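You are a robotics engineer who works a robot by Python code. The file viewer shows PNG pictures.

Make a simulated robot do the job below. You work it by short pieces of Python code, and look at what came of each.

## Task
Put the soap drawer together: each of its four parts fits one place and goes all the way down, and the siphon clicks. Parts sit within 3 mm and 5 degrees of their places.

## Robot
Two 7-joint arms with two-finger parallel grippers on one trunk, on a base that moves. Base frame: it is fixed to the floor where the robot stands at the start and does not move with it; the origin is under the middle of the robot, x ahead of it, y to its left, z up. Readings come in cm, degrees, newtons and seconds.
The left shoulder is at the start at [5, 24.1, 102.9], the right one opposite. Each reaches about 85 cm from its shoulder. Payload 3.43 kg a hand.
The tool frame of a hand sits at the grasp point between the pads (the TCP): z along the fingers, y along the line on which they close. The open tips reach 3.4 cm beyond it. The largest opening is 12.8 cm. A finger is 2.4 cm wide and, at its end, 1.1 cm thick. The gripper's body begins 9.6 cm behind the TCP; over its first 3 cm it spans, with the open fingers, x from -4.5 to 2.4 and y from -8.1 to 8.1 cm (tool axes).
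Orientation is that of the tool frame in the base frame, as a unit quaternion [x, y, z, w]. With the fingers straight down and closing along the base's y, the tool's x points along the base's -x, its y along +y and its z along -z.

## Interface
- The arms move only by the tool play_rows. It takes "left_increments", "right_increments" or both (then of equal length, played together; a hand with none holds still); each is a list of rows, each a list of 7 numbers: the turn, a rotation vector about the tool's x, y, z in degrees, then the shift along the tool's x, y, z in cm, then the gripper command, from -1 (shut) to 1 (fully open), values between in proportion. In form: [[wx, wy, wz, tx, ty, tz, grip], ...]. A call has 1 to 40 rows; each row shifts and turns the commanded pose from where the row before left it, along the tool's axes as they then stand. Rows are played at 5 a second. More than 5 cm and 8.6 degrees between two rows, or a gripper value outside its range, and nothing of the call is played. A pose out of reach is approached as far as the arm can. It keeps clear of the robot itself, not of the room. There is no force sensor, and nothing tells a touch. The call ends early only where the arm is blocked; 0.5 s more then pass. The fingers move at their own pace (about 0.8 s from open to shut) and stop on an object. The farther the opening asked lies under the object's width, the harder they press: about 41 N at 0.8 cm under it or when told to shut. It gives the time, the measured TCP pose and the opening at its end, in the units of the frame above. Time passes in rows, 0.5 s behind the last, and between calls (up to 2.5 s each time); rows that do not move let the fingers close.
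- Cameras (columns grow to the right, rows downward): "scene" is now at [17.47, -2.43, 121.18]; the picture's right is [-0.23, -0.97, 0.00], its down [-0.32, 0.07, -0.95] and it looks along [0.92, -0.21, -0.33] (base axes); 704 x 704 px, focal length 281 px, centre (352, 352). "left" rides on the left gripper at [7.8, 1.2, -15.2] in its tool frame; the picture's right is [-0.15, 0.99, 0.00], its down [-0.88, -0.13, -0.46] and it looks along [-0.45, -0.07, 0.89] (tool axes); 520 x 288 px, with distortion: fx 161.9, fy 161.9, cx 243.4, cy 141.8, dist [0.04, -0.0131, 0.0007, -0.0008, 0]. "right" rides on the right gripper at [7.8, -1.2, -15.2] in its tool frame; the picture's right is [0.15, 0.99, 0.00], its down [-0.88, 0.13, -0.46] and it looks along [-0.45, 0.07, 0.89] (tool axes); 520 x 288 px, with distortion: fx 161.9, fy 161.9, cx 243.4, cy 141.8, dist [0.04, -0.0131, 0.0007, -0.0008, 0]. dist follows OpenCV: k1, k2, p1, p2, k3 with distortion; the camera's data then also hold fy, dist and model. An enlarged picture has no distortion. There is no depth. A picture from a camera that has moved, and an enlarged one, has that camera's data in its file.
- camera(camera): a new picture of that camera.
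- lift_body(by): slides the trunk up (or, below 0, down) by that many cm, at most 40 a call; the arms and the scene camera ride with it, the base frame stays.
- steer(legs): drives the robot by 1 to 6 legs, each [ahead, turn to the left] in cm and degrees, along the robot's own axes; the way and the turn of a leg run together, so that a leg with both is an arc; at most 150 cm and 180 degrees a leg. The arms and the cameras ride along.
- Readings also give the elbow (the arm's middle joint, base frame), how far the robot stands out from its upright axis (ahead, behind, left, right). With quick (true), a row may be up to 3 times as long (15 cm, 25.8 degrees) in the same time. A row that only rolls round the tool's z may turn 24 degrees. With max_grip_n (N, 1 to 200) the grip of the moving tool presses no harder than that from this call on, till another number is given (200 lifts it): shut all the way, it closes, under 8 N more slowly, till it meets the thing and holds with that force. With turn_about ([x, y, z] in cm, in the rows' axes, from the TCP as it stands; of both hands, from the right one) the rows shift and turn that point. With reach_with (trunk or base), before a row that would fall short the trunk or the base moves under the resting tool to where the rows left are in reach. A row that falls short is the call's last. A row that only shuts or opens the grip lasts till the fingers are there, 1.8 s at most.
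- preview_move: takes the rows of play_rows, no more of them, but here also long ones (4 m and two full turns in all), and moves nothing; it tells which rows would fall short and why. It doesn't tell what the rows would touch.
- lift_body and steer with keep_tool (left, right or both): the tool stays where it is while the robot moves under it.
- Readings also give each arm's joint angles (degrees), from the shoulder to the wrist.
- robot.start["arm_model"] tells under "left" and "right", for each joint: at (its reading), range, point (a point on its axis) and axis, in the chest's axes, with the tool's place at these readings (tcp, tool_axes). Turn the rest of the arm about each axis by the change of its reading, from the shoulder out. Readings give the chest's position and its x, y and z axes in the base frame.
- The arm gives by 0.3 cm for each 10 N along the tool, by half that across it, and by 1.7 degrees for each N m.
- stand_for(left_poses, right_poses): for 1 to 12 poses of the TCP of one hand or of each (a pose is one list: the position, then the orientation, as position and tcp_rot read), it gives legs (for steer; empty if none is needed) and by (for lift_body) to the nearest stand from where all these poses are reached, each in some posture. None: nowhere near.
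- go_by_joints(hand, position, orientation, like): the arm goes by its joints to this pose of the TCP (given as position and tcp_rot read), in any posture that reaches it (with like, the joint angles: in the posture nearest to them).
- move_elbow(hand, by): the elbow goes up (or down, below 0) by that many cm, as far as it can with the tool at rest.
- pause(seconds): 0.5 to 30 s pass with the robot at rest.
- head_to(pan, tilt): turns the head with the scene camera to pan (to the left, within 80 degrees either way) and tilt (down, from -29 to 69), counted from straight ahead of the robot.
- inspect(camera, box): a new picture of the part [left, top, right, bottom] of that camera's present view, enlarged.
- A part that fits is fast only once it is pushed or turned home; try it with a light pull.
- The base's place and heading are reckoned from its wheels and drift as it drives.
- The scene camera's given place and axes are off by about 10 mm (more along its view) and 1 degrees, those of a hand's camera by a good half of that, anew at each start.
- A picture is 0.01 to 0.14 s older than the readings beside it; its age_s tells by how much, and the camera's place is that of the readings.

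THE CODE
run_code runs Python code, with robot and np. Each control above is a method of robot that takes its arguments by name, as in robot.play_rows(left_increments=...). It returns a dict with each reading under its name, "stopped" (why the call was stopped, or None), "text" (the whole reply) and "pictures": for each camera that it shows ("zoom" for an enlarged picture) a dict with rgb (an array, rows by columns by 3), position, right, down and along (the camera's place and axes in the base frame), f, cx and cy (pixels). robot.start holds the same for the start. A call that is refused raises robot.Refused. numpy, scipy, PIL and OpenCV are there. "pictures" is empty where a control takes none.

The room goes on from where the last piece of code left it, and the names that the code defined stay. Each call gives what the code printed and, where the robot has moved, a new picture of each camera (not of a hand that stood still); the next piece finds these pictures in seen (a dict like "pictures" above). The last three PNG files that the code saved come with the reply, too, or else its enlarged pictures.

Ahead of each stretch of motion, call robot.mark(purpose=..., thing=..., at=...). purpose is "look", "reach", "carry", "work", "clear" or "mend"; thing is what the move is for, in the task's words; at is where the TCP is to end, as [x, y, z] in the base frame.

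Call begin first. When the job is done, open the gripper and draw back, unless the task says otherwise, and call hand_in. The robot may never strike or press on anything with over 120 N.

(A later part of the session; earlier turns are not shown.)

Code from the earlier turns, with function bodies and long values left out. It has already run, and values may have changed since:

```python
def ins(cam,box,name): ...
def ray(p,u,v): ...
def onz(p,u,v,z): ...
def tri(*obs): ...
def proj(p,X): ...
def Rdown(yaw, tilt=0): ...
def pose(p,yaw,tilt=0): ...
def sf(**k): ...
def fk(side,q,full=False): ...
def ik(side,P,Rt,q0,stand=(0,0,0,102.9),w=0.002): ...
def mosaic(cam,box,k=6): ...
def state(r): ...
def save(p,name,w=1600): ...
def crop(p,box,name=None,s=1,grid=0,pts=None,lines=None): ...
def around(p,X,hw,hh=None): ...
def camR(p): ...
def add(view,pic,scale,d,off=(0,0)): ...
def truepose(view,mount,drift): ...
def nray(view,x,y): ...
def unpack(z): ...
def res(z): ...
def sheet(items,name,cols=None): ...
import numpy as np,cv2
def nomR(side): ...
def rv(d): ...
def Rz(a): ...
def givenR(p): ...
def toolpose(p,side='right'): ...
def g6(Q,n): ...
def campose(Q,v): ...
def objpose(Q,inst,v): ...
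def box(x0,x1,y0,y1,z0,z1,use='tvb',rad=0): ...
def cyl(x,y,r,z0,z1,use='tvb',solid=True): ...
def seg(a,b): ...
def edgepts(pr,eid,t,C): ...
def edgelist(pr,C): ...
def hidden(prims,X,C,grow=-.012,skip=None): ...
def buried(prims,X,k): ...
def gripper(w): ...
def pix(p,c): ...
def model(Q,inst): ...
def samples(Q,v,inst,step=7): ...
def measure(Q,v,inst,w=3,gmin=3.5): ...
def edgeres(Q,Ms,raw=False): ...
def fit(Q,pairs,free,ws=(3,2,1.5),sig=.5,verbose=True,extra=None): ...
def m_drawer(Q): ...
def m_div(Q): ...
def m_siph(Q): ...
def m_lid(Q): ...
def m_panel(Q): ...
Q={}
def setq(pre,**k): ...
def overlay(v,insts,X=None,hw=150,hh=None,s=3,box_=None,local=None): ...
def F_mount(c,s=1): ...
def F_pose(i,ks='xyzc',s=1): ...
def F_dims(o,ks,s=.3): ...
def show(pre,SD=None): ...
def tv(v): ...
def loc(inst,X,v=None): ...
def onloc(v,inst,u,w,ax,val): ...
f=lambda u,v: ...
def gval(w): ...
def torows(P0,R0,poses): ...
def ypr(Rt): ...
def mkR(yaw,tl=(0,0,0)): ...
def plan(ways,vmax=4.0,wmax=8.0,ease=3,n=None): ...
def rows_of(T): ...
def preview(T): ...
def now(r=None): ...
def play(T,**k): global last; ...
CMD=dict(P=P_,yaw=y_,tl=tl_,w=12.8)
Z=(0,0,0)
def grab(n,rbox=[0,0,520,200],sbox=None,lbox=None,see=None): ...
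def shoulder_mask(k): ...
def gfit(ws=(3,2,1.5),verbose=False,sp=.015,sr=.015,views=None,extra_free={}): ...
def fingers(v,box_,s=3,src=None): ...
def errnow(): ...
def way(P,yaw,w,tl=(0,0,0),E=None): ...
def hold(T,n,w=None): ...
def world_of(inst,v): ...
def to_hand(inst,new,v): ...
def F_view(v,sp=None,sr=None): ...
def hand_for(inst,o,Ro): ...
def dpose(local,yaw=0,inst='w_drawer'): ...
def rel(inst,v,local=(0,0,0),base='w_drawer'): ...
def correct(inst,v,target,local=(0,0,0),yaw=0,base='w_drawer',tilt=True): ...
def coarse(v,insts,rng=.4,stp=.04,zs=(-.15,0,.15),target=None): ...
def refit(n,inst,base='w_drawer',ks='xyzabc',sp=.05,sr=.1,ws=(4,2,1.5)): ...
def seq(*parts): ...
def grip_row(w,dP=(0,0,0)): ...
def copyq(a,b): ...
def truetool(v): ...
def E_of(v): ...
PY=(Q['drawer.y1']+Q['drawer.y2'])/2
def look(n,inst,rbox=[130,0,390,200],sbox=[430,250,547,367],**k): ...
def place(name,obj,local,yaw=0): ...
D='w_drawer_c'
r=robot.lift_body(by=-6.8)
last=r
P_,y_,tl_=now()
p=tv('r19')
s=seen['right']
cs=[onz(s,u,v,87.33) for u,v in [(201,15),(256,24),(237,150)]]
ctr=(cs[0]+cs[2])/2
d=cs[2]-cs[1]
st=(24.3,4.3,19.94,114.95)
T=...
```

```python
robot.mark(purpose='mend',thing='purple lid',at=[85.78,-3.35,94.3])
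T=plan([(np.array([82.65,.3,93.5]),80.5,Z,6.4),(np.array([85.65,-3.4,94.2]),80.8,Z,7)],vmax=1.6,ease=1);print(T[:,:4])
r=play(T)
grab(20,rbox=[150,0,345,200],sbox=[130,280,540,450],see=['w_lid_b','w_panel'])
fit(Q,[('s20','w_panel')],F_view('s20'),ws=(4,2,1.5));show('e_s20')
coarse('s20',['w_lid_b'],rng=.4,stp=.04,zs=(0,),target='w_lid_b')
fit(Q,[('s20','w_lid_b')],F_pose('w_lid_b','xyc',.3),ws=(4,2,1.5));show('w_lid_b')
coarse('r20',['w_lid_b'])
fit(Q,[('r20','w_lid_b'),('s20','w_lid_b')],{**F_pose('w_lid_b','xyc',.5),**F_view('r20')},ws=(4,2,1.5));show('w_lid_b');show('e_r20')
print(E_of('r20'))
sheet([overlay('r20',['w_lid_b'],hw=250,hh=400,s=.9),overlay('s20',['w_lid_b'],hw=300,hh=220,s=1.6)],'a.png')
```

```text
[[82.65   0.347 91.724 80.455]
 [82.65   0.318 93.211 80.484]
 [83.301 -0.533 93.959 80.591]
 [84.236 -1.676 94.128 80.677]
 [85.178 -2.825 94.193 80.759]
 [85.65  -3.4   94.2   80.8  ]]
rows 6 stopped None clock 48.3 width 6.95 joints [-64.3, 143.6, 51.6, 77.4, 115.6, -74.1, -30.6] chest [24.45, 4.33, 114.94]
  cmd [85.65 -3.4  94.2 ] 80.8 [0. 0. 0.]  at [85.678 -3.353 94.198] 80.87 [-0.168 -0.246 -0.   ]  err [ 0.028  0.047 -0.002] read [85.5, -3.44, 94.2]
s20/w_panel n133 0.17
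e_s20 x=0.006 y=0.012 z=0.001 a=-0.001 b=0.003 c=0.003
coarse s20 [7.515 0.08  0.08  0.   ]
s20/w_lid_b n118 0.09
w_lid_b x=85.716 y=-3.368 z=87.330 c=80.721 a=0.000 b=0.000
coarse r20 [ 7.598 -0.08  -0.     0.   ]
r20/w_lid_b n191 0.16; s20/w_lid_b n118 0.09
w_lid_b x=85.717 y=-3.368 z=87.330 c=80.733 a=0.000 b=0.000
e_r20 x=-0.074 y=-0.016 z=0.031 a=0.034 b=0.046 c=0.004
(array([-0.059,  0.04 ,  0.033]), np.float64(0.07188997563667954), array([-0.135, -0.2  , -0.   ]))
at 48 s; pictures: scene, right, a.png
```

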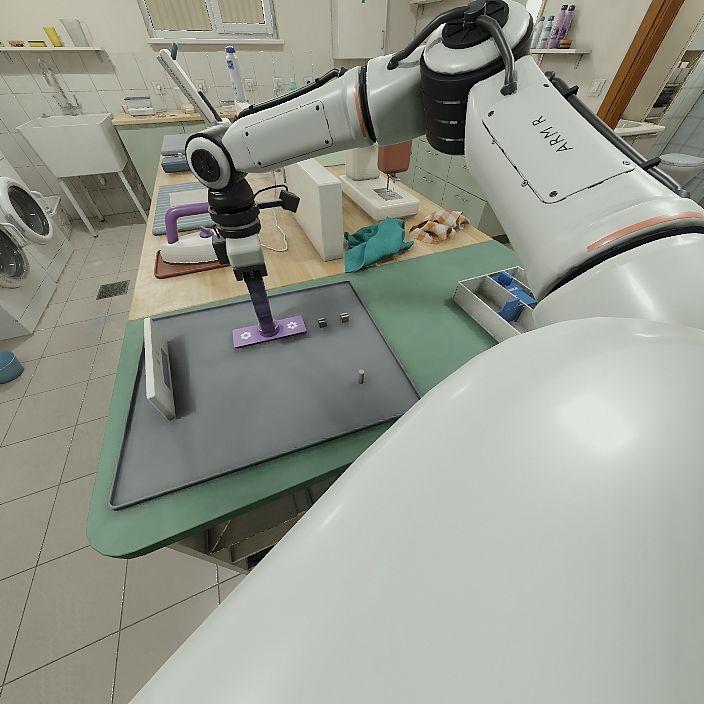

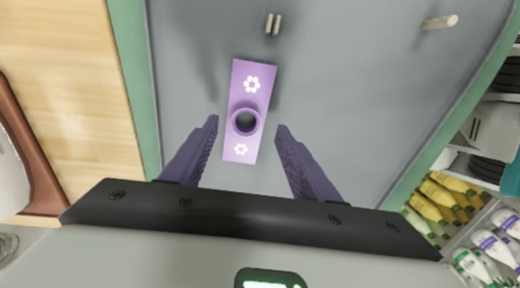

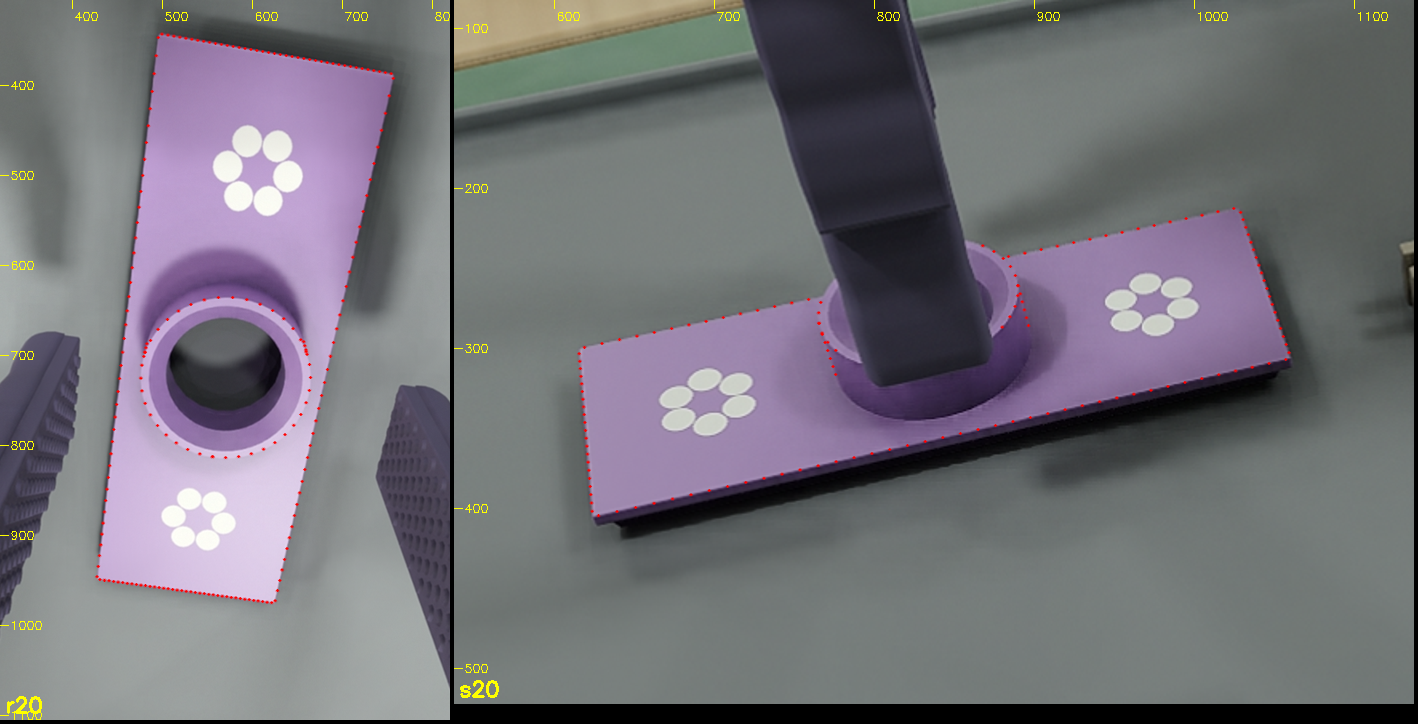

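```python
robot.mark(purpose='reach',thing='purple lid',at=[85.72,-3.37,90.95])
T=plan([way([85.717,-3.39,90.95],80.73,5.8,E=E_of('r20'))],vmax=1.3,ease=1)
T=hold(T,1);T=hold(T,1,0);preview(T)
r=play(T,max_grip_n=25)
grab(21,rbox=[170,0,345,200],sbox=[130,280,540,450],see=['w_panel','h_lid'])
fit(Q,[('s21','w_panel')],F_view('s21'),ws=(4,2,1.5));show('e_s21')
to_hand('w_lid_b','h_lid','r21');show('h_lid')
coarse('r21',['h_lid'],target='h_lid',zs=(0,))
fit(Q,[('r21','h_lid')],F_pose('h_lid','xyzabc',.1),ws=(4,2,1.5));show('h_lid')
fit(Q,[('r21','h_lid'),('s21','h_lid')],{**F_pose('h_lid','xyzabc',.1),**F_view('r21')},ws=(4,2,1.5));show('h_lid');show('e_r21');print(world_of('h_lid','r21'))
sheet([overlay('r21',['h_lid'],hw=250,hh=450,s=.8),overlay('s21',['h_lid'],hw=300,hh=220,s=1.6)],'a.png')
LX=(Q['drawer.t']+Q['drawer.rx']-Q['drawer.rw']/2)/2;print(LX)
P1,y1,tl1=hand_for('h_lid',*dpose([LX,PY,2.2],0,D));print(P1,y1,tl1)
c=CMD['P'].copy()
T=plan([(c+[0,-.1,2.6],CMD['yaw'],CMD['tl'],0),(np.array([82.5,-10,98]),70,Z,0),(np.array([62,-49.5,100]),2,Z,0),(P1,y1,tl1,0)],vmax=4.0,wmax=8.3,ease=2)
print(T[:,:4]);preview(T)
```

```text
6 every row is in reach
rows 6 stopped None clock 50.9 width 4.0 joints [-66.6, 144.7, 48.5, 76.9, 116.0, -69.4, -31.2] chest [24.45, 4.33, 114.92]
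  cmd [85.776 -3.43  90.917] 80.66 [0.135 0.2   0.   ]  at [85.941 -3.54  90.804] 80.76 [-0.046 -0.238 -0.   ]  err [ 0.165 -0.11  -0.113] read [85.79, -3.58, 90.76]
s21/w_panel n136 0.14
e_s21 x=0.017 y=0.018 z=-0.003 a=-0.001 b=0.007 c=-0.003
h_lid x=0.134 y=0.263 z=-3.473 a=0.242 b=-0.007 c=-0.026
coarse r21 [ 6.832 -0.2    0.04   0.   ]
r21/h_lid n138 0.12
h_lid x=0.151 y=0.040 z=-3.568 a=0.032 b=-0.034 c=-0.156
r21/h_lid n138 0.13; s21/h_lid n116 0.08
h_lid x=0.151 y=0.039 z=-3.568 a=0.068 b=-0.028 c=-0.151
e_r21 x=-0.040 y=-0.006 z=0.054 a=0.003 b=0.040 c=0.025
(array([85.885, -3.393, 87.291]), np.float64(80.6323164548729), array([-0.004, -0.135,  0.   ]))
7.43652151910682
[ 59.3   -54.748  96.734] -5.801731952155618 [-0.065  0.035  0.   ]
[[ 85.776  -3.456  92.229  80.658]
 [ 85.56   -4.026  94.714  79.959]
 [ 84.108  -6.882  96.943  75.243]
 [ 82.383 -10.228  98.029  69.618]
 [ 80.597 -13.712  98.428  63.699]
 [ 78.799 -17.197  98.762  57.656]
 [ 76.993 -20.682  99.042  51.535]
 [ 75.182 -24.168  99.277  45.371]
 [ 73.366 -27.654  99.472  39.193]
 [ 71.548 -31.141  99.632  33.029]
 [ 69.729 -34.628  99.761  26.904]
 [ 67.91  -38.117  99.861  20.846]
 [ 66.093 -41.606  99.933  14.887]
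 [ 64.278 -45.098  99.979   9.063]
 [ 62.469 -48.593  99.999   3.425]
 [ 60.761 -51.905  99.028  -1.652]
 [ 59.79  -53.794  97.489  -4.418]
 [ 59.3   -54.748  96.734  -5.802]]
18 right hand would fall short: row 14, 15 (row 14: joint 1, 6 at its end (1 is at the shoulder); short by 1.9 cm and 3.0 degrees; another posture of the arm reaches the last pose; with reach_with the robot looks for a place from which the rows are in reach)
at 51 s; pictures: scene, right, a.png
```

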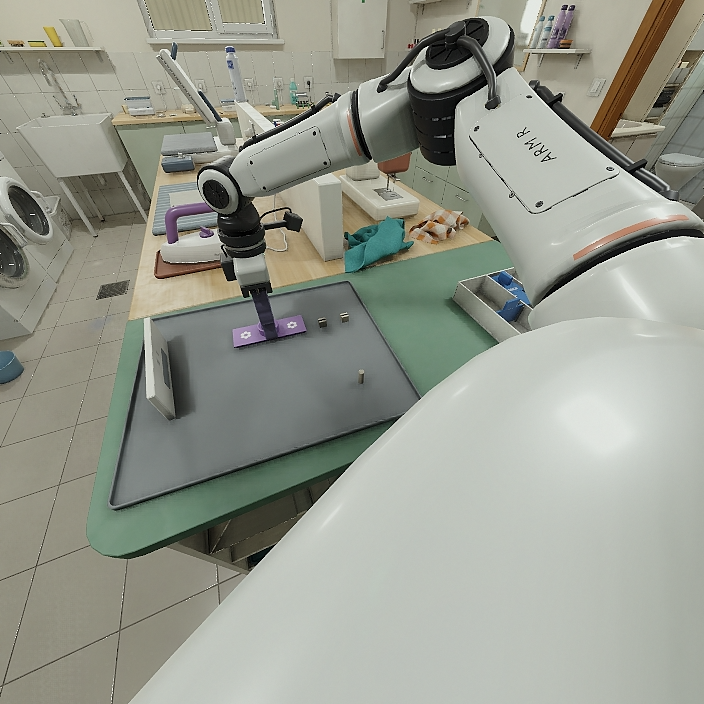

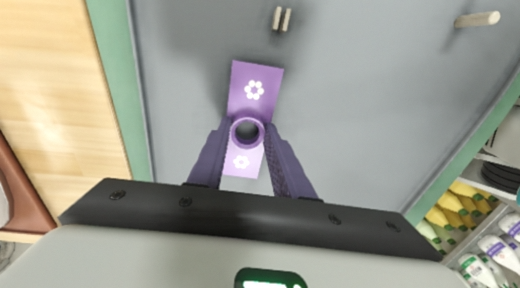

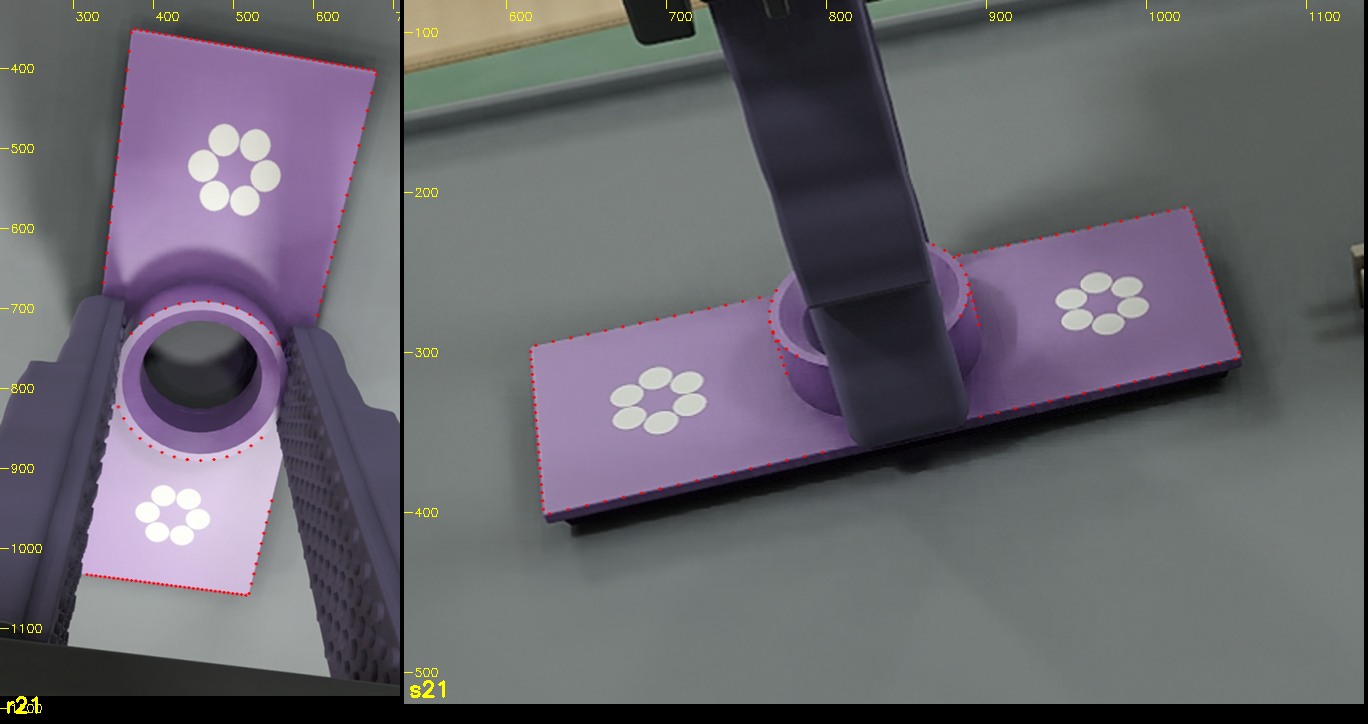

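```python
for zc,zf in [(98.6,96.73),(98.2,96.2)]:
    Pf=P1.copy();Pf[2]=zf
    T=plan([(c+[0,-.1,2.6],CMD['yaw'],CMD['tl'],0),(np.array([82.5,-10,97.3]),70,Z,0),(np.array([60.3,-52.5,zc]),-2,Z,0),(Pf,y1,tl1,0)],vmax=4.0,wmax=8.3,ease=2);preview(T)
for zt in (114.9,121.9):
    st=(24.3,4.3,19.94,zt);print(zt)
    for n,tgt,yw,seed in [('lid place',[59.3,-54.7,94.7],-6,[-60,70,70,100,75,-110,0]),('lid hi',[60,-52,98.5],-6,[-60,70,70,100,75,-110,0]),
      ('panel pre',[83.3,16.7,102],-.5,[66,0,-39,55,38,-110,54]),('panel pick',[83.3,16.7,95.3],-.5,[66,0,-39,55,38,-110,54]),('panel hi',[50.9,-52.3,101],-96,[35,130,-93,112,126,-43,68]),('panel hi',[50.9,-52.3,101],-96,[60,70,-60,112,70,-100,68]),('panel place',[50.9,-52.3,95],-96,[60,70,-60,112,70,-100,68])]:
        q,e=ik('right',tgt,Rdown(yw),np.array(seed,float),st);print('  ',n,q.round(0),round(e,2),fk('right',q,True)[2][3].round(0))
```

```text
18 right hand would fall short: row 16 (row 16: joint 1, 6 at its end (1 is at the shoulder); short by 4.0 cm and 6.0 degrees; another posture of the arm reaches the last pose; with reach_with the robot looks for a place from which the rows are in reach)
18 right hand would fall short: row 16 (row 16: joint 1, 6 at its end (1 is at the shoulder); short by 1.1 cm and 2.0 degrees; another posture of the arm reaches the last pose; with reach_with the robot looks for a place from which the rows are in reach)
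114.9
   lid place [ -60.   54.   88.   95.   74. -114.   -8.] 0.0 [ -9. -51.  -8.]
   lid hi [ -65.   56.   94.  100.   80. -114.   -1.] 0.89 [ -9. -51.  -6.]
   panel pre [  86.    1.  -49.   45.   56. -114.   56.] 0.0 [ 36. -23.  -1.]
   panel pick [  74.   -1.  -37.   50.   39. -114.   52.] 0.0 [ 35. -22.  -7.]
   panel hi [ 65. 146. -73. 107. 111. -86.  79.] 0.0 [-17. -43.  11.]
   panel hi [  87.  141.  -72.  107.   97. -105.   84.] 0.0 [-18. -45.   2.]
   panel place [ 85. 143. -83. 110.  95. -93.  83.] 0.0 [-18. -44.   2.]
121.9
   lid place [ -60.   51.   77.   95.   72. -102.   -8.] 0.0 [-11. -49.  -9.]
   lid hi [ -59.   52.   82.  101.   74. -109.   -2.] 0.0 [-10. -50.  -9.]
   panel pre [  74.   -1.  -38.   50.   39. -114.   52.] 0.0 [ 35. -22.  -7.]
   panel pick [  67.   -1.  -39.   50.   38. -108.   52.] 0.0 [ 34. -22. -11.]
   panel hi [ 35. 146. -86. 110. 130. -51.  67.] 0.0 [ -9. -43.  20.]
   panel hi [ 85. 143. -85. 110.  94. -91.  83.] 0.0 [-18. -44.   2.]
   panel place [ 82. 142. -96. 110.  92. -78.  83.] 0.0 [-18. -45.   3.]
at 51 s; pictures: scene
```

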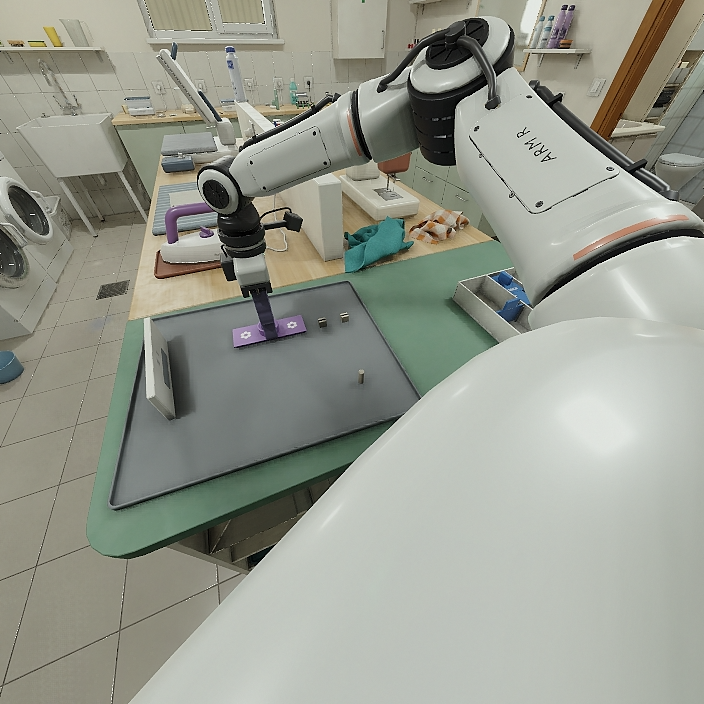

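```python
robot.mark(purpose='carry',thing='purple lid',at=[59.3,-54.75,94.75])
T=plan([(c+[0,-.15,2.3],CMD['yaw'],CMD['tl'],0),(np.array([82.5,-9.5,94.8]),70,Z,0)],vmax=3.5,wmax=8.3,ease=1);print(T[:,:4])
r=play(T)
r=robot.lift_body(by=7);last=r;print(r['stopped'],r['right_position'],r['right_joint angles'],r['chest position'],r['right_gripper_width'])
CMD['P']=CMD['P']+[0,0,7];print(errnow())
T=plan([(np.array([61,-51.3,99.6]),-.5,Z,0),(P1,y1,tl1,0)],vmax=4.0,wmax=8.3,ease=2);print(T[:,:4]);preview(T)
```

```text
[[85.776 -3.49  92.5   80.658]
 [84.844 -5.398 94.374 77.627]
 [83.287 -8.126 94.762 72.562]
 [82.5   -9.5   94.8   70.   ]]
rows 4 stopped None clock 52.2 width 4.0 joints [-54.9, 133.4, 44.0, 90.5, 114.0, -72.4, -19.6] chest [24.46, 4.33, 114.92]
  cmd [82.5 -9.5 94.8] 70.0 [ 0. -0.  0.]  at [82.551 -9.453 94.923] 70.0 [-0.198 -0.32  -0.   ]  err [0.051 0.047 0.123] read [82.52, -9.39, 94.81]
None [82.47, -9.46, 101.75] [-54.7, 133.8, 43.5, 90.3, 114.5, -72.2, -19.9] [24.39, 4.26, 122.07] 4.0
(array([ 0.018,  0.179, -0.073]), np.float64(0.06219419386958691), array([-0.16, -0.3 , -0.  ]))
[[ 81.879 -10.678 101.799  67.905]
 [ 80.638 -13.036 101.793  63.73 ]
 [ 78.781 -16.575 101.769  57.505]
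 [ 76.93  -20.117 101.724  51.326]
 [ 75.085 -23.661 101.655  45.196]
 [ 73.247 -27.209 101.555  39.119]
 [ 71.417 -30.759 101.42   33.096]
 [ 69.594 -34.311 101.244  27.132]
 [ 67.779 -37.864 101.019  21.228]
 [ 65.973 -41.418 100.739  15.389]
 [ 64.176 -44.971 100.395   9.616]
 [ 62.391 -48.522  99.98    3.914]
 [ 60.635 -52.033  99.327  -1.649]
 [ 59.731 -53.869  97.637  -4.467]
 [ 59.3   -54.748  96.734  -5.802]]
15 every row is in reach
at 54 s; pictures: scene, right, left
```

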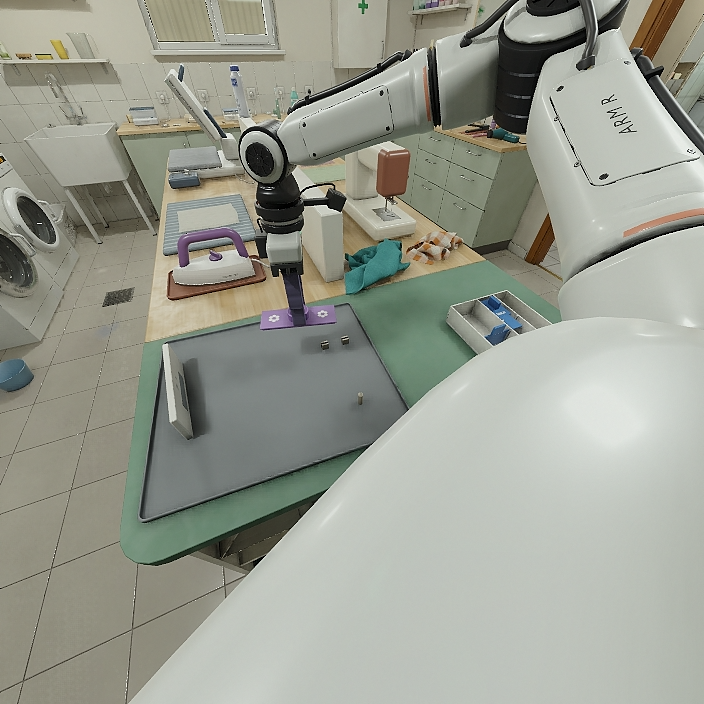

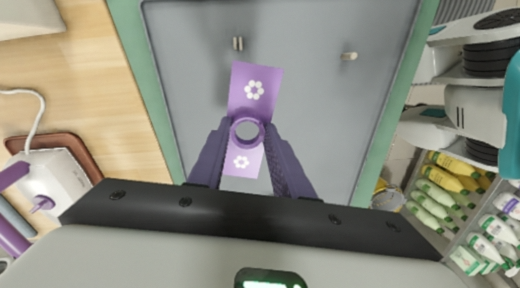

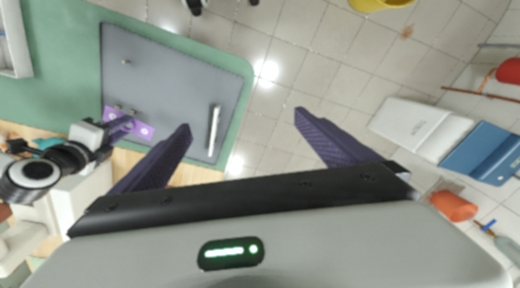

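```python
r=play(T)
look(22,'h_lid',rbox=[110,0,400,200],sbox=[440,260,580,377])
print(rel('h_lid','r22',base=D))
sheet([overlay('r22',['h_lid',D],hw=420,hh=520,s=.9),overlay('s22',['h_lid',D],hw=220,hh=200,s=2.2,local=[3,0,0])],'a.png')
```

```text
rows 15 stopped None clock 56.9 width 4.0 joints [-51.1, 50.1, 79.5, 96.2, 66.6, -111.5, -10.4] chest [24.35, 4.24, 122.04]
  cmd [ 59.3   -54.748  96.734] -5.8 [-0.065  0.035  0.   ]  at [ 59.293 -54.599  97.028] -5.79 [-0.4   -0.291 -0.   ]  err [-0.007  0.149  0.294] read [59.07, -54.64, 97.01]
coarse r22 [ 6.834 -0.12  -0.04   0.   ]
r22/w_drawer_c n237 0.22
e_r22 x=-0.081 y=-0.042 z=-0.037 a=0.040 b=0.067 c=0.014
coarse s22 [ 7.573 -0.    -0.     0.   ]
s22/w_drawer_c n239 0.13
e_s22 x=0.022 y=-0.013 z=-0.002 a=0.010 b=0.011 c=0.003
r22/h_lid n124 0.36; s22/h_lid n39 0.14
h_lid x=0.152 y=0.043 z=-3.548 a=0.135 b=-0.081 c=-0.116
(array([ 7.338, -1.406,  2.468]), np.float64(0.06), array([-0.2 , -0.34,  0.  ]))
at 57 s; pictures: scene, right, a.png
```

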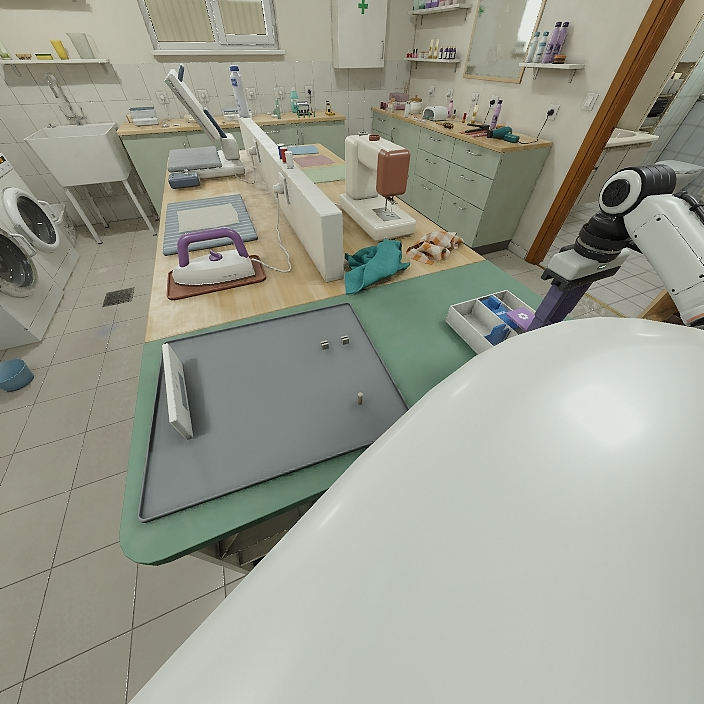

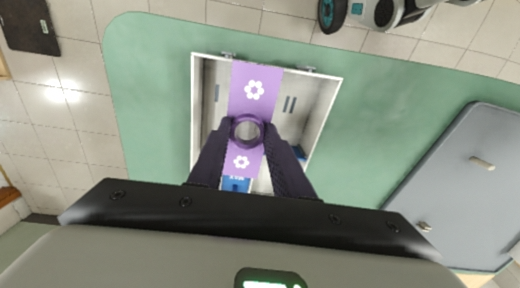

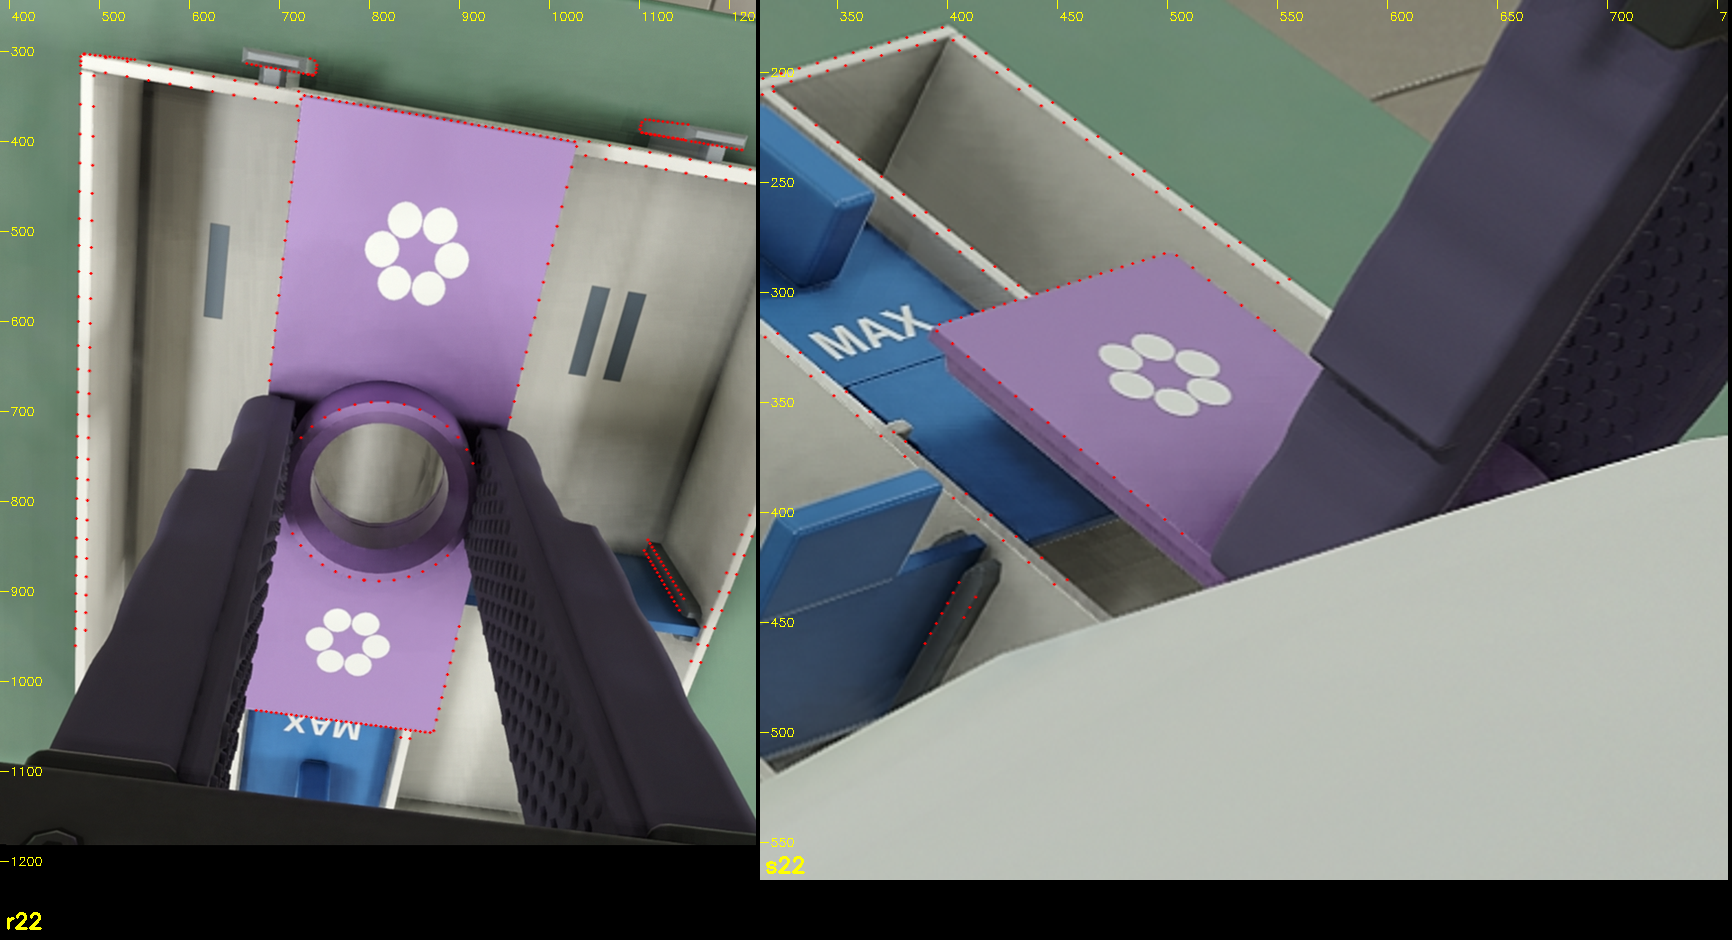

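```python
w=correct('h_lid','r22',[LX,PY,0.05],yaw=0,base=D);print(w,CMD)
T=plan([(*w,0)],vmax=.45,ease=2)
T[1:,:2]=w[0][:2];T[1:,3]=w[1];T[1:,4:7]=w[2];T[0,:2]=(T[0,:2]+w[0][:2])/2
r=play(T)
look(23,'h_lid',rbox=[110,0,400,200],sbox=[440,260,557,377])
print(rel('h_lid','r23',base=D))
sheet([overlay('r23',['h_lid',D],hw=420,hh=520,s=.9),overlay('s23',['h_lid',D],hw=170,hh=150,s=3,local=[6,0,0])],'a.png')
```

```text
(array([ 59.408, -54.867,  94.316]), np.float64(-5.862493034003791), array([0.17 , 0.352, 0.   ])) {'P': array([ 59.3  , -54.748,  96.734]), 'yaw': np.float64(-5.8017319521556185), 'tl': array([-0.065,  0.035,  0.   ]), 'w': np.float64(0.0)}
rows 8 stopped None clock 58.5 width 4.0 joints [-51.3, 49.4, 75.9, 94.9, 66.2, -107.9, -10.8] chest [24.39, 4.28, 122.14]
  cmd [ 59.408 -54.867  94.316] -5.86 [0.17  0.352 0.   ]  at [ 59.276 -54.801  94.865] -5.78 [-0.034  0.183  0.   ]  err [-0.132  0.066  0.549] read [59.43, -54.81, 94.81]
coarse r23 [ 6.501  0.08  -0.     0.   ]
r23/w_drawer_c n231 0.39
e_r23 x=0.073 y=0.010 z=-0.032 a=-0.015 b=-0.001 c=0.044
coarse s23 [ 7.691 -0.     0.04   0.   ]
s23/w_drawer_c n235 0.12
e_s23 x=0.030 y=-0.024 z=-0.013 a=0.016 b=0.004 c=0.000
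r23/h_lid n122 0.35; s23/h_lid n34 0.08
h_lid x=0.145 y=0.045 z=-3.541 a=0.042 b=-0.092 c=-0.043
(array([ 7.475, -1.53 ,  0.325]), np.float64(0.17), array([-0.026,  0.083,  0.   ]))
at 59 s; pictures: scene, right, a.png
```

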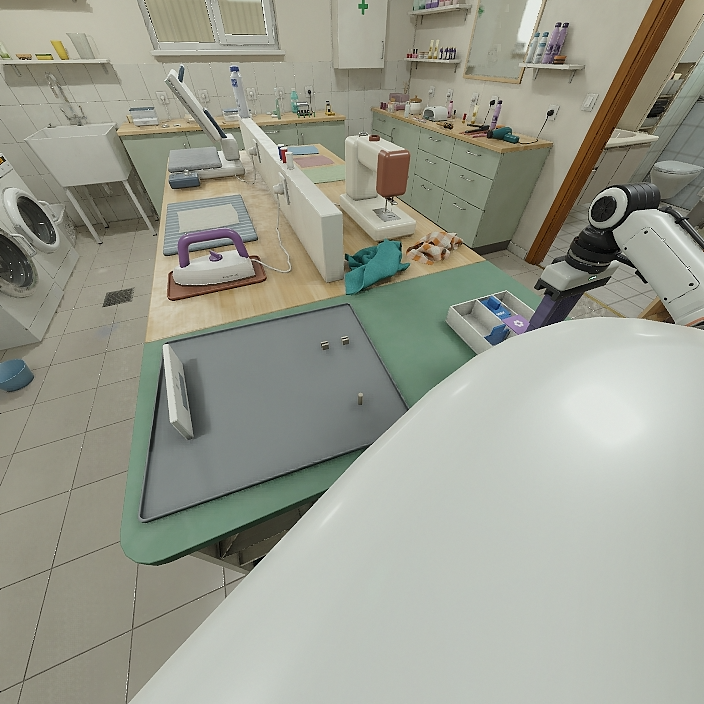

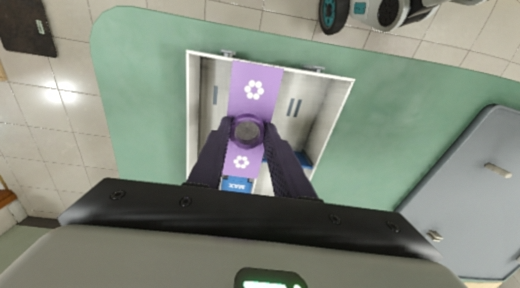

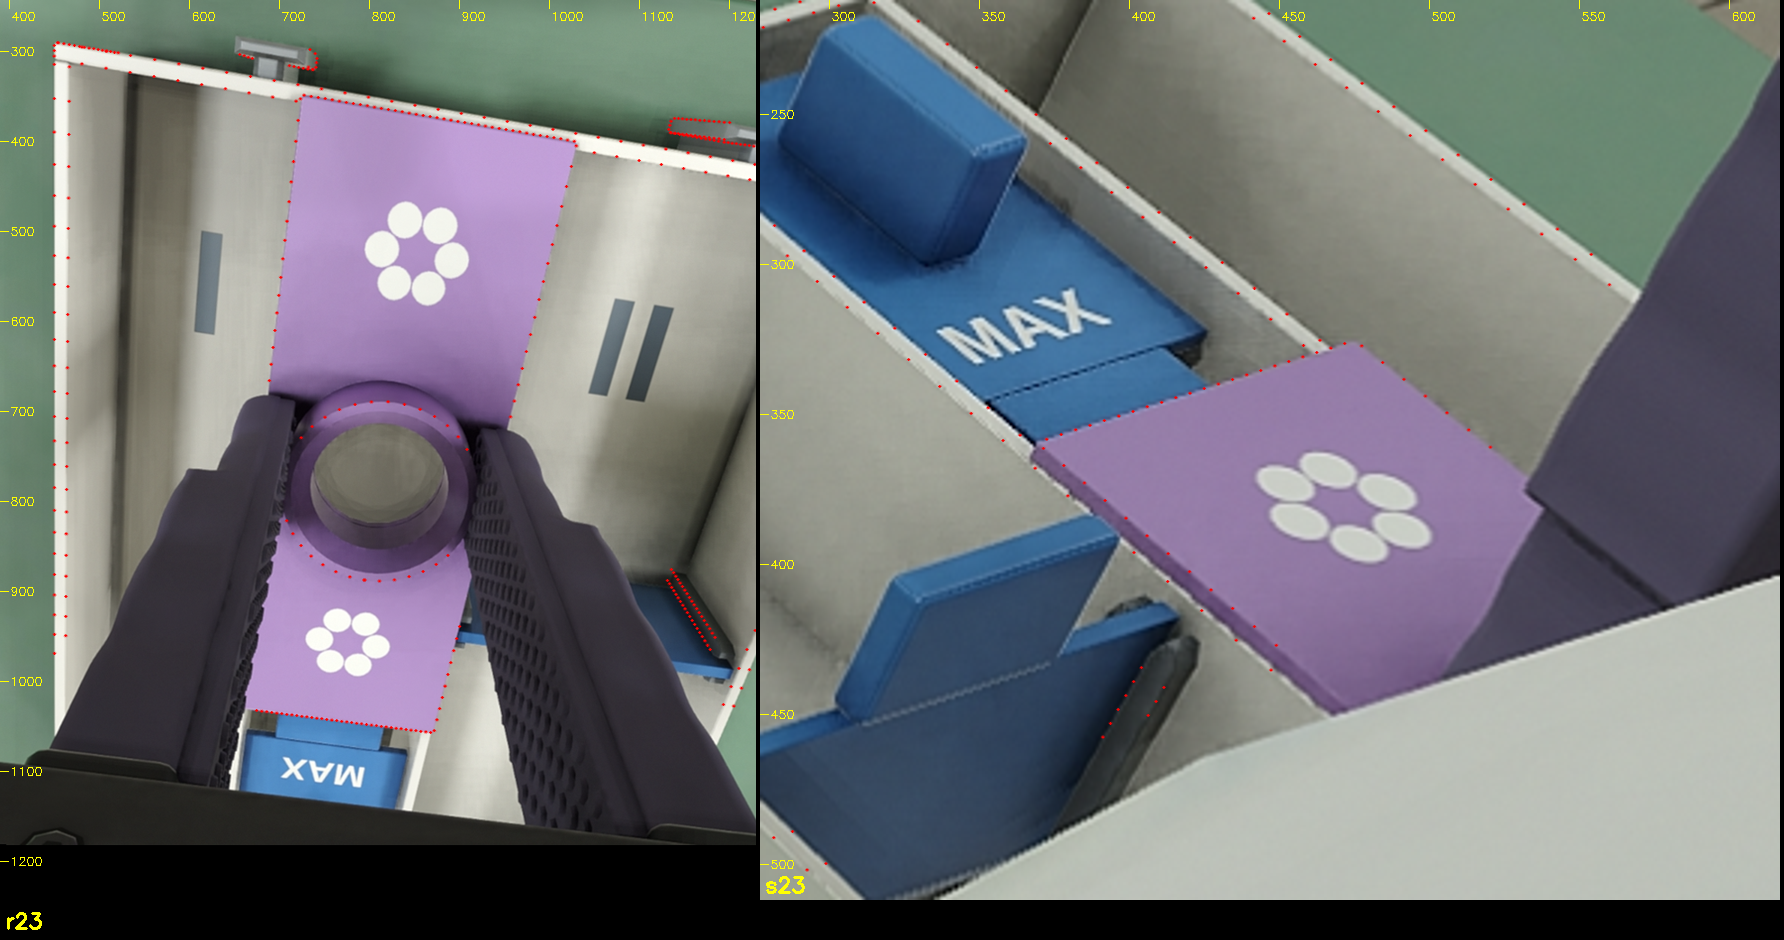

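```python
for k in ['r22','r23']:
    p=tv(k)
sheet([(tv(k),around(tv(k),dpose([-.4,s*5,-.5],0,D)[0],75,45),5,20) for k in ['r22','r23'] for s in(-1,1)],'a.png',2)
c=CMD['P'].copy();y0=CMD['yaw'];t0=CMD['tl'].copy()
def outtilt(P,deg):
    d=np.array(P[:2])-[37.3,-16.7];d/=np.linalg.norm(d);return np.array([d[1],-d[0],0])*deg   # fingers lean away from the shoulder
print(mkR(0,outtilt([80,-16.7,0],20)).as_matrix()[:,2])
rel_=lambda:seq(lambda:grip_row(5.4),lambda:plan([(c+[0,0,4],y0,t0,5.4)],vmax=2.5,ease=1))
for tilt in (0,15,25,35):
    A=np.array([68,-42,102.]);B=np.array([82,-12,103.])
    T=seq(rel_,lambda:plan([(A,-4,outtilt(A,tilt),5),(B,-2,outtilt(B,tilt),4.5),(np.array([83.3,16.7,101.5]),-.5,Z,4)],vmax=4.6,wmax=8.3,ease=2))
    print(tilt,end=' ');preview(T)
```

```text
[ 0.342  0.    -0.94 ]
0 23 right hand would fall short: row 19, 20, 21, 22, 23 (row 19: joint 1, 2 at its end (1 is at the shoulder); short by 1.3 cm and 0.0 degrees; another posture of the arm reaches the last pose; with reach_with the robot looks for a place from which the rows are in reach)
15 23 right hand would fall short: row 20, 21, 22, 23 (row 20: joint 1, 2 at its end (1 is at the shoulder); short by 3.5 cm and 2.0 degrees; another posture of the arm reaches the last pose; with reach_with the robot looks for a place from which the rows are in reach)
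25 24 right hand would fall short: row 21, 22, 23, 24 (row 21: joint 1, 2 at its end (1 is at the shoulder); short by 2.8 cm and 3.0 degrees; another posture of the arm reaches the last pose; with reach_with the robot looks for a place from which the rows are in reach)
35 25 right hand would fall short: row 22, 23, 24, 25 (row 22: joint 1, 2 at its end (1 is at the shoulder); short by 2.1 cm and 3.0 degrees; another posture of the arm reaches the last pose; with reach_with the robot looks for a place from which the rows are in reach)
at 59 s; pictures: scene, a.png
```

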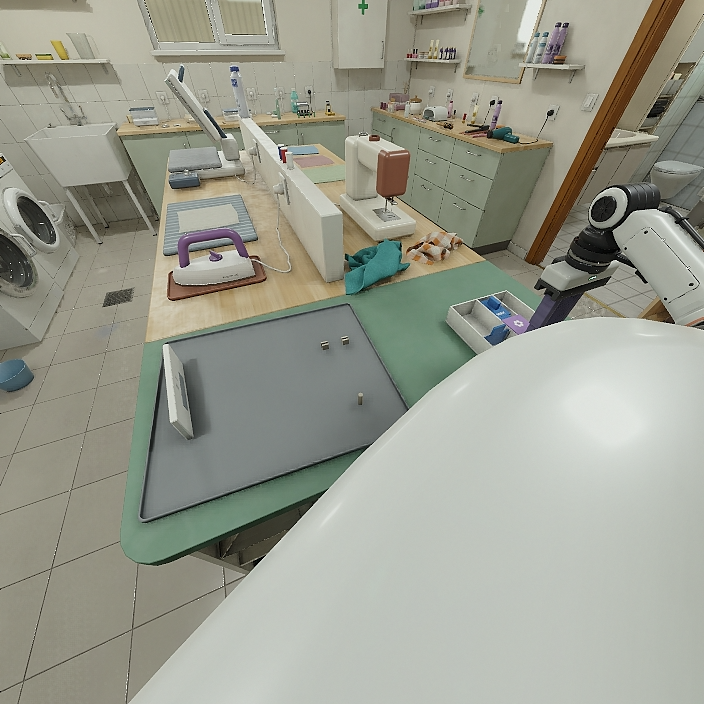

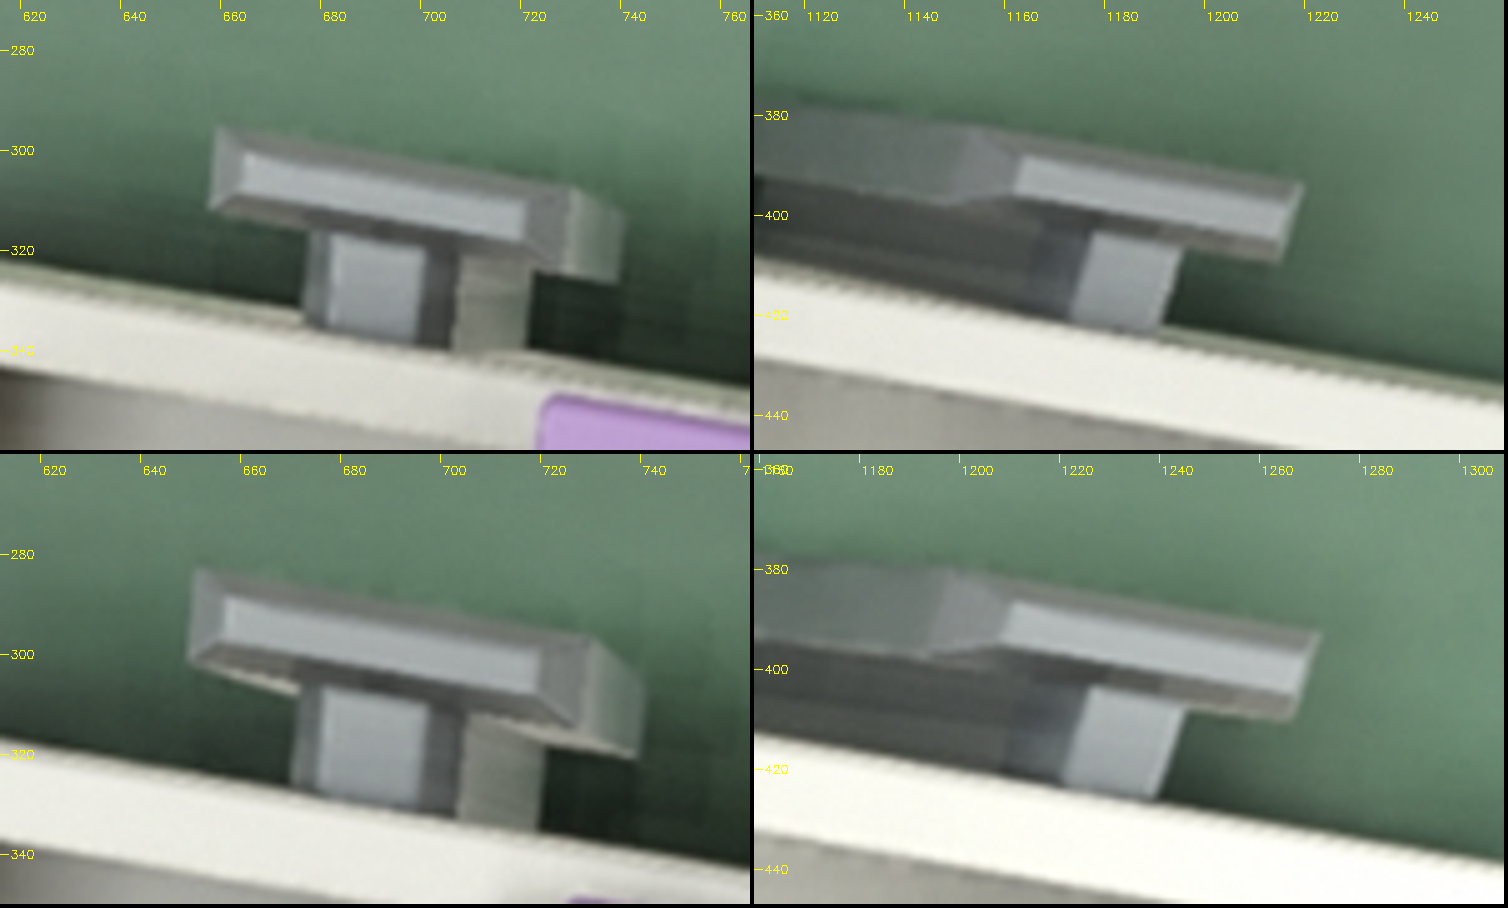

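```python
print('rail R head top',[onloc('r23',D,u,v,2,-.35) for u,v in [(657,288.5),(720,299.5),(719.5,307),(656.5,297)]])
print('rail R head',[onloc('r23',D,u,v,2,-.65) for u,v in [(651,282.5),(730.5,296.5),(728,315),(650,301)]])
print('rail L head top',[onloc('r23',D,u,v,2,-.35) for u,v in [(1211,387),(1271,397),(1268,404.5),(1208.5,394.5)]])
print('tri',loc(D,tri((tv('r23'),657,288.5),(tv('r22'),665,300),(tv('r0'),342.5,221.5))[0]))
st=(24.35,4.28,19.94,122.0);Rb=Rz(st[2])
def W(q):
    P,T,pts=fk('right',q,True);o=np.array([st[0],st[1],st[3]]);return Rb@P+o,Rb@T,pts@Rb.T+o
qa,e=ik('right',[59.4,-54.85,101],Rdown(-5.9),np.array(last['right_joint angles']),st);print(qa,e)
for seed in ([74,-1,-38,50,39,-114,52],[100,10,-75,50,80,-100,55]):
    qb,e=ik('right',[83.3,16.7,104],Rdown(-.5),np.array(seed,float),st);print(qb,e)
    for s in np.linspace(0,1,11):
        P,T,pts=W(qa+s*(qb-qa));print('  ',P.round(0),'tip z',(P+3.4*T[:,2])[2].round(1),'dir',T[:,2].round(2),'elbow',pts[3].round(0),'wrist',pts[5].round(0))
```

```text
rail R head top [array([-0.574, -5.541, -0.35 ]), array([-0.577, -4.444, -0.35 ]), array([-0.462, -4.439, -0.35 ]), array([-0.445, -5.538, -0.35 ])]
rail R head [array([-0.658, -5.693, -0.65 ]), array([-0.66 , -4.289, -0.65 ]), array([-0.368, -4.296, -0.65 ]), array([-0.372, -5.685, -0.65 ])]
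rail L head top [array([-0.568,  4.427, -0.35 ]), array([-0.578,  5.547, -0.35 ]), array([-0.452,  5.54 , -0.35 ]), array([-0.444,  4.425, -0.35 ])]
tri [-0.595 -5.552 -0.381]
[ -56.657   53.893   86.231   94.94    71.474 -114.5     -8.717] 0.0002774758013885128
[  76.936   -0.605  -40.373   49.148   43.742 -114.5     53.53 ] 0.00026541403719934897
   [ 59. -55. 101.] tip z 97.6 dir [ 0. -0. -1.] elbow [ 33. -46. 113.] wrist [ 59. -55. 125.]
   [ 59. -52.  93.] tip z 90.1 dir [-0.03  0.17 -0.98] elbow [ 34. -44. 108.] wrist [ 60. -56. 117.]
   [ 60. -47.  86.] tip z 83.1 dir [-0.07  0.34 -0.94] elbow [ 36. -41. 103.] wrist [ 62. -55. 108.]
   [ 63. -39.  81.] tip z 77.8 dir [-0.13  0.49 -0.87] elbow [ 39. -37.  99.] wrist [ 66. -50. 101.]
   [ 67. -29.  78.] tip z 75.0 dir [-0.21  0.58 -0.79] elbow [ 43. -33.  96.] wrist [ 72. -43.  96.]
   [ 71. -19.  78.] tip z 75.0 dir [-0.3   0.61 -0.74] elbow [ 48. -28.  95.] wrist [ 78. -33.  95.]
   [75. -9. 80.] tip z 77.4 dir [-0.38  0.57 -0.73] elbow [ 54. -23.  96.] wrist [ 84. -22.  97.]
   [78.  0. 84.] tip z 81.6 dir [-0.42  0.47 -0.78] elbow [ 58. -18.  99.] wrist [ 87. -11. 103.]
   [80.  8. 90.] tip z 86.9 dir [-0.37  0.33 -0.87] elbow [ 62. -13. 104.] wrist [ 89.  -0. 110.]
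   [82. 13. 96.] tip z 93.2 dir [-0.23  0.16 -0.96] elbow [ 65.  -9. 110.] wrist [ 87.   9. 119.]
   [ 83.  17. 104.] tip z 100.6 dir [ 0.  0. -1.] elbow [ 65.  -5. 116.] wrist [ 83.  17. 128.]
[  90.42     7.606  -77.134   49.146   81.78  -100.015   61.306] 0.00010955369743588777
   [ 59. -55. 101.] tip z 97.6 dir [ 0. -0. -1.] elbow [ 33. -46. 113.] wrist [ 59. -55. 125.]
   [ 60. -50.  93.] tip z 89.4 dir [-0.03  0.23 -0.97] elbow [ 34. -44. 108.] wrist [ 61. -55. 116.]
   [ 63. -42.  86.] tip z 82.8 dir [-0.07  0.44 -0.9 ] elbow [ 37. -41. 103.] wrist [ 65. -52. 107.]
   [ 67. -32.  82.] tip z 78.9 dir [-0.13  0.59 -0.79] elbow [ 41. -37.  99.] wrist [ 70. -46. 100.]
   [ 71. -21.  80.] tip z 78.1 dir [-0.23  0.68 -0.7 ] elbow [ 46. -33.  97.] wrist [ 76. -37.  97.]
   [ 74. -10.  82.] tip z 79.8 dir [-0.35  0.68 -0.64] elbow [ 52. -28.  97.] wrist [ 82. -26.  97.]
   [75.  0. 85.] tip z 83.0 dir [-0.44  0.62 -0.66] elbow [ 57. -24.  99.] wrist [ 86. -14. 101.]
   [76.  8. 89.] tip z 86.8 dir [-0.47  0.49 -0.73] elbow [ 62. -19. 103.] wrist [ 87.  -4. 107.]
   [77. 13. 93.] tip z 90.6 dir [-0.41  0.34 -0.85] elbow [ 65. -15. 109.] wrist [ 87.   5. 113.]
   [80. 16. 98.] tip z 94.8 dir [-0.25  0.17 -0.95] elbow [ 67. -11. 115.] wrist [ 86.  12. 121.]
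   [ 83.  17. 104.] tip z 100.6 dir [-0. -0. -1.] elbow [ 67.  -8. 123.] wrist [ 83.  17. 128.]
at 59 s; pictures: none, as the robot has not moved
```

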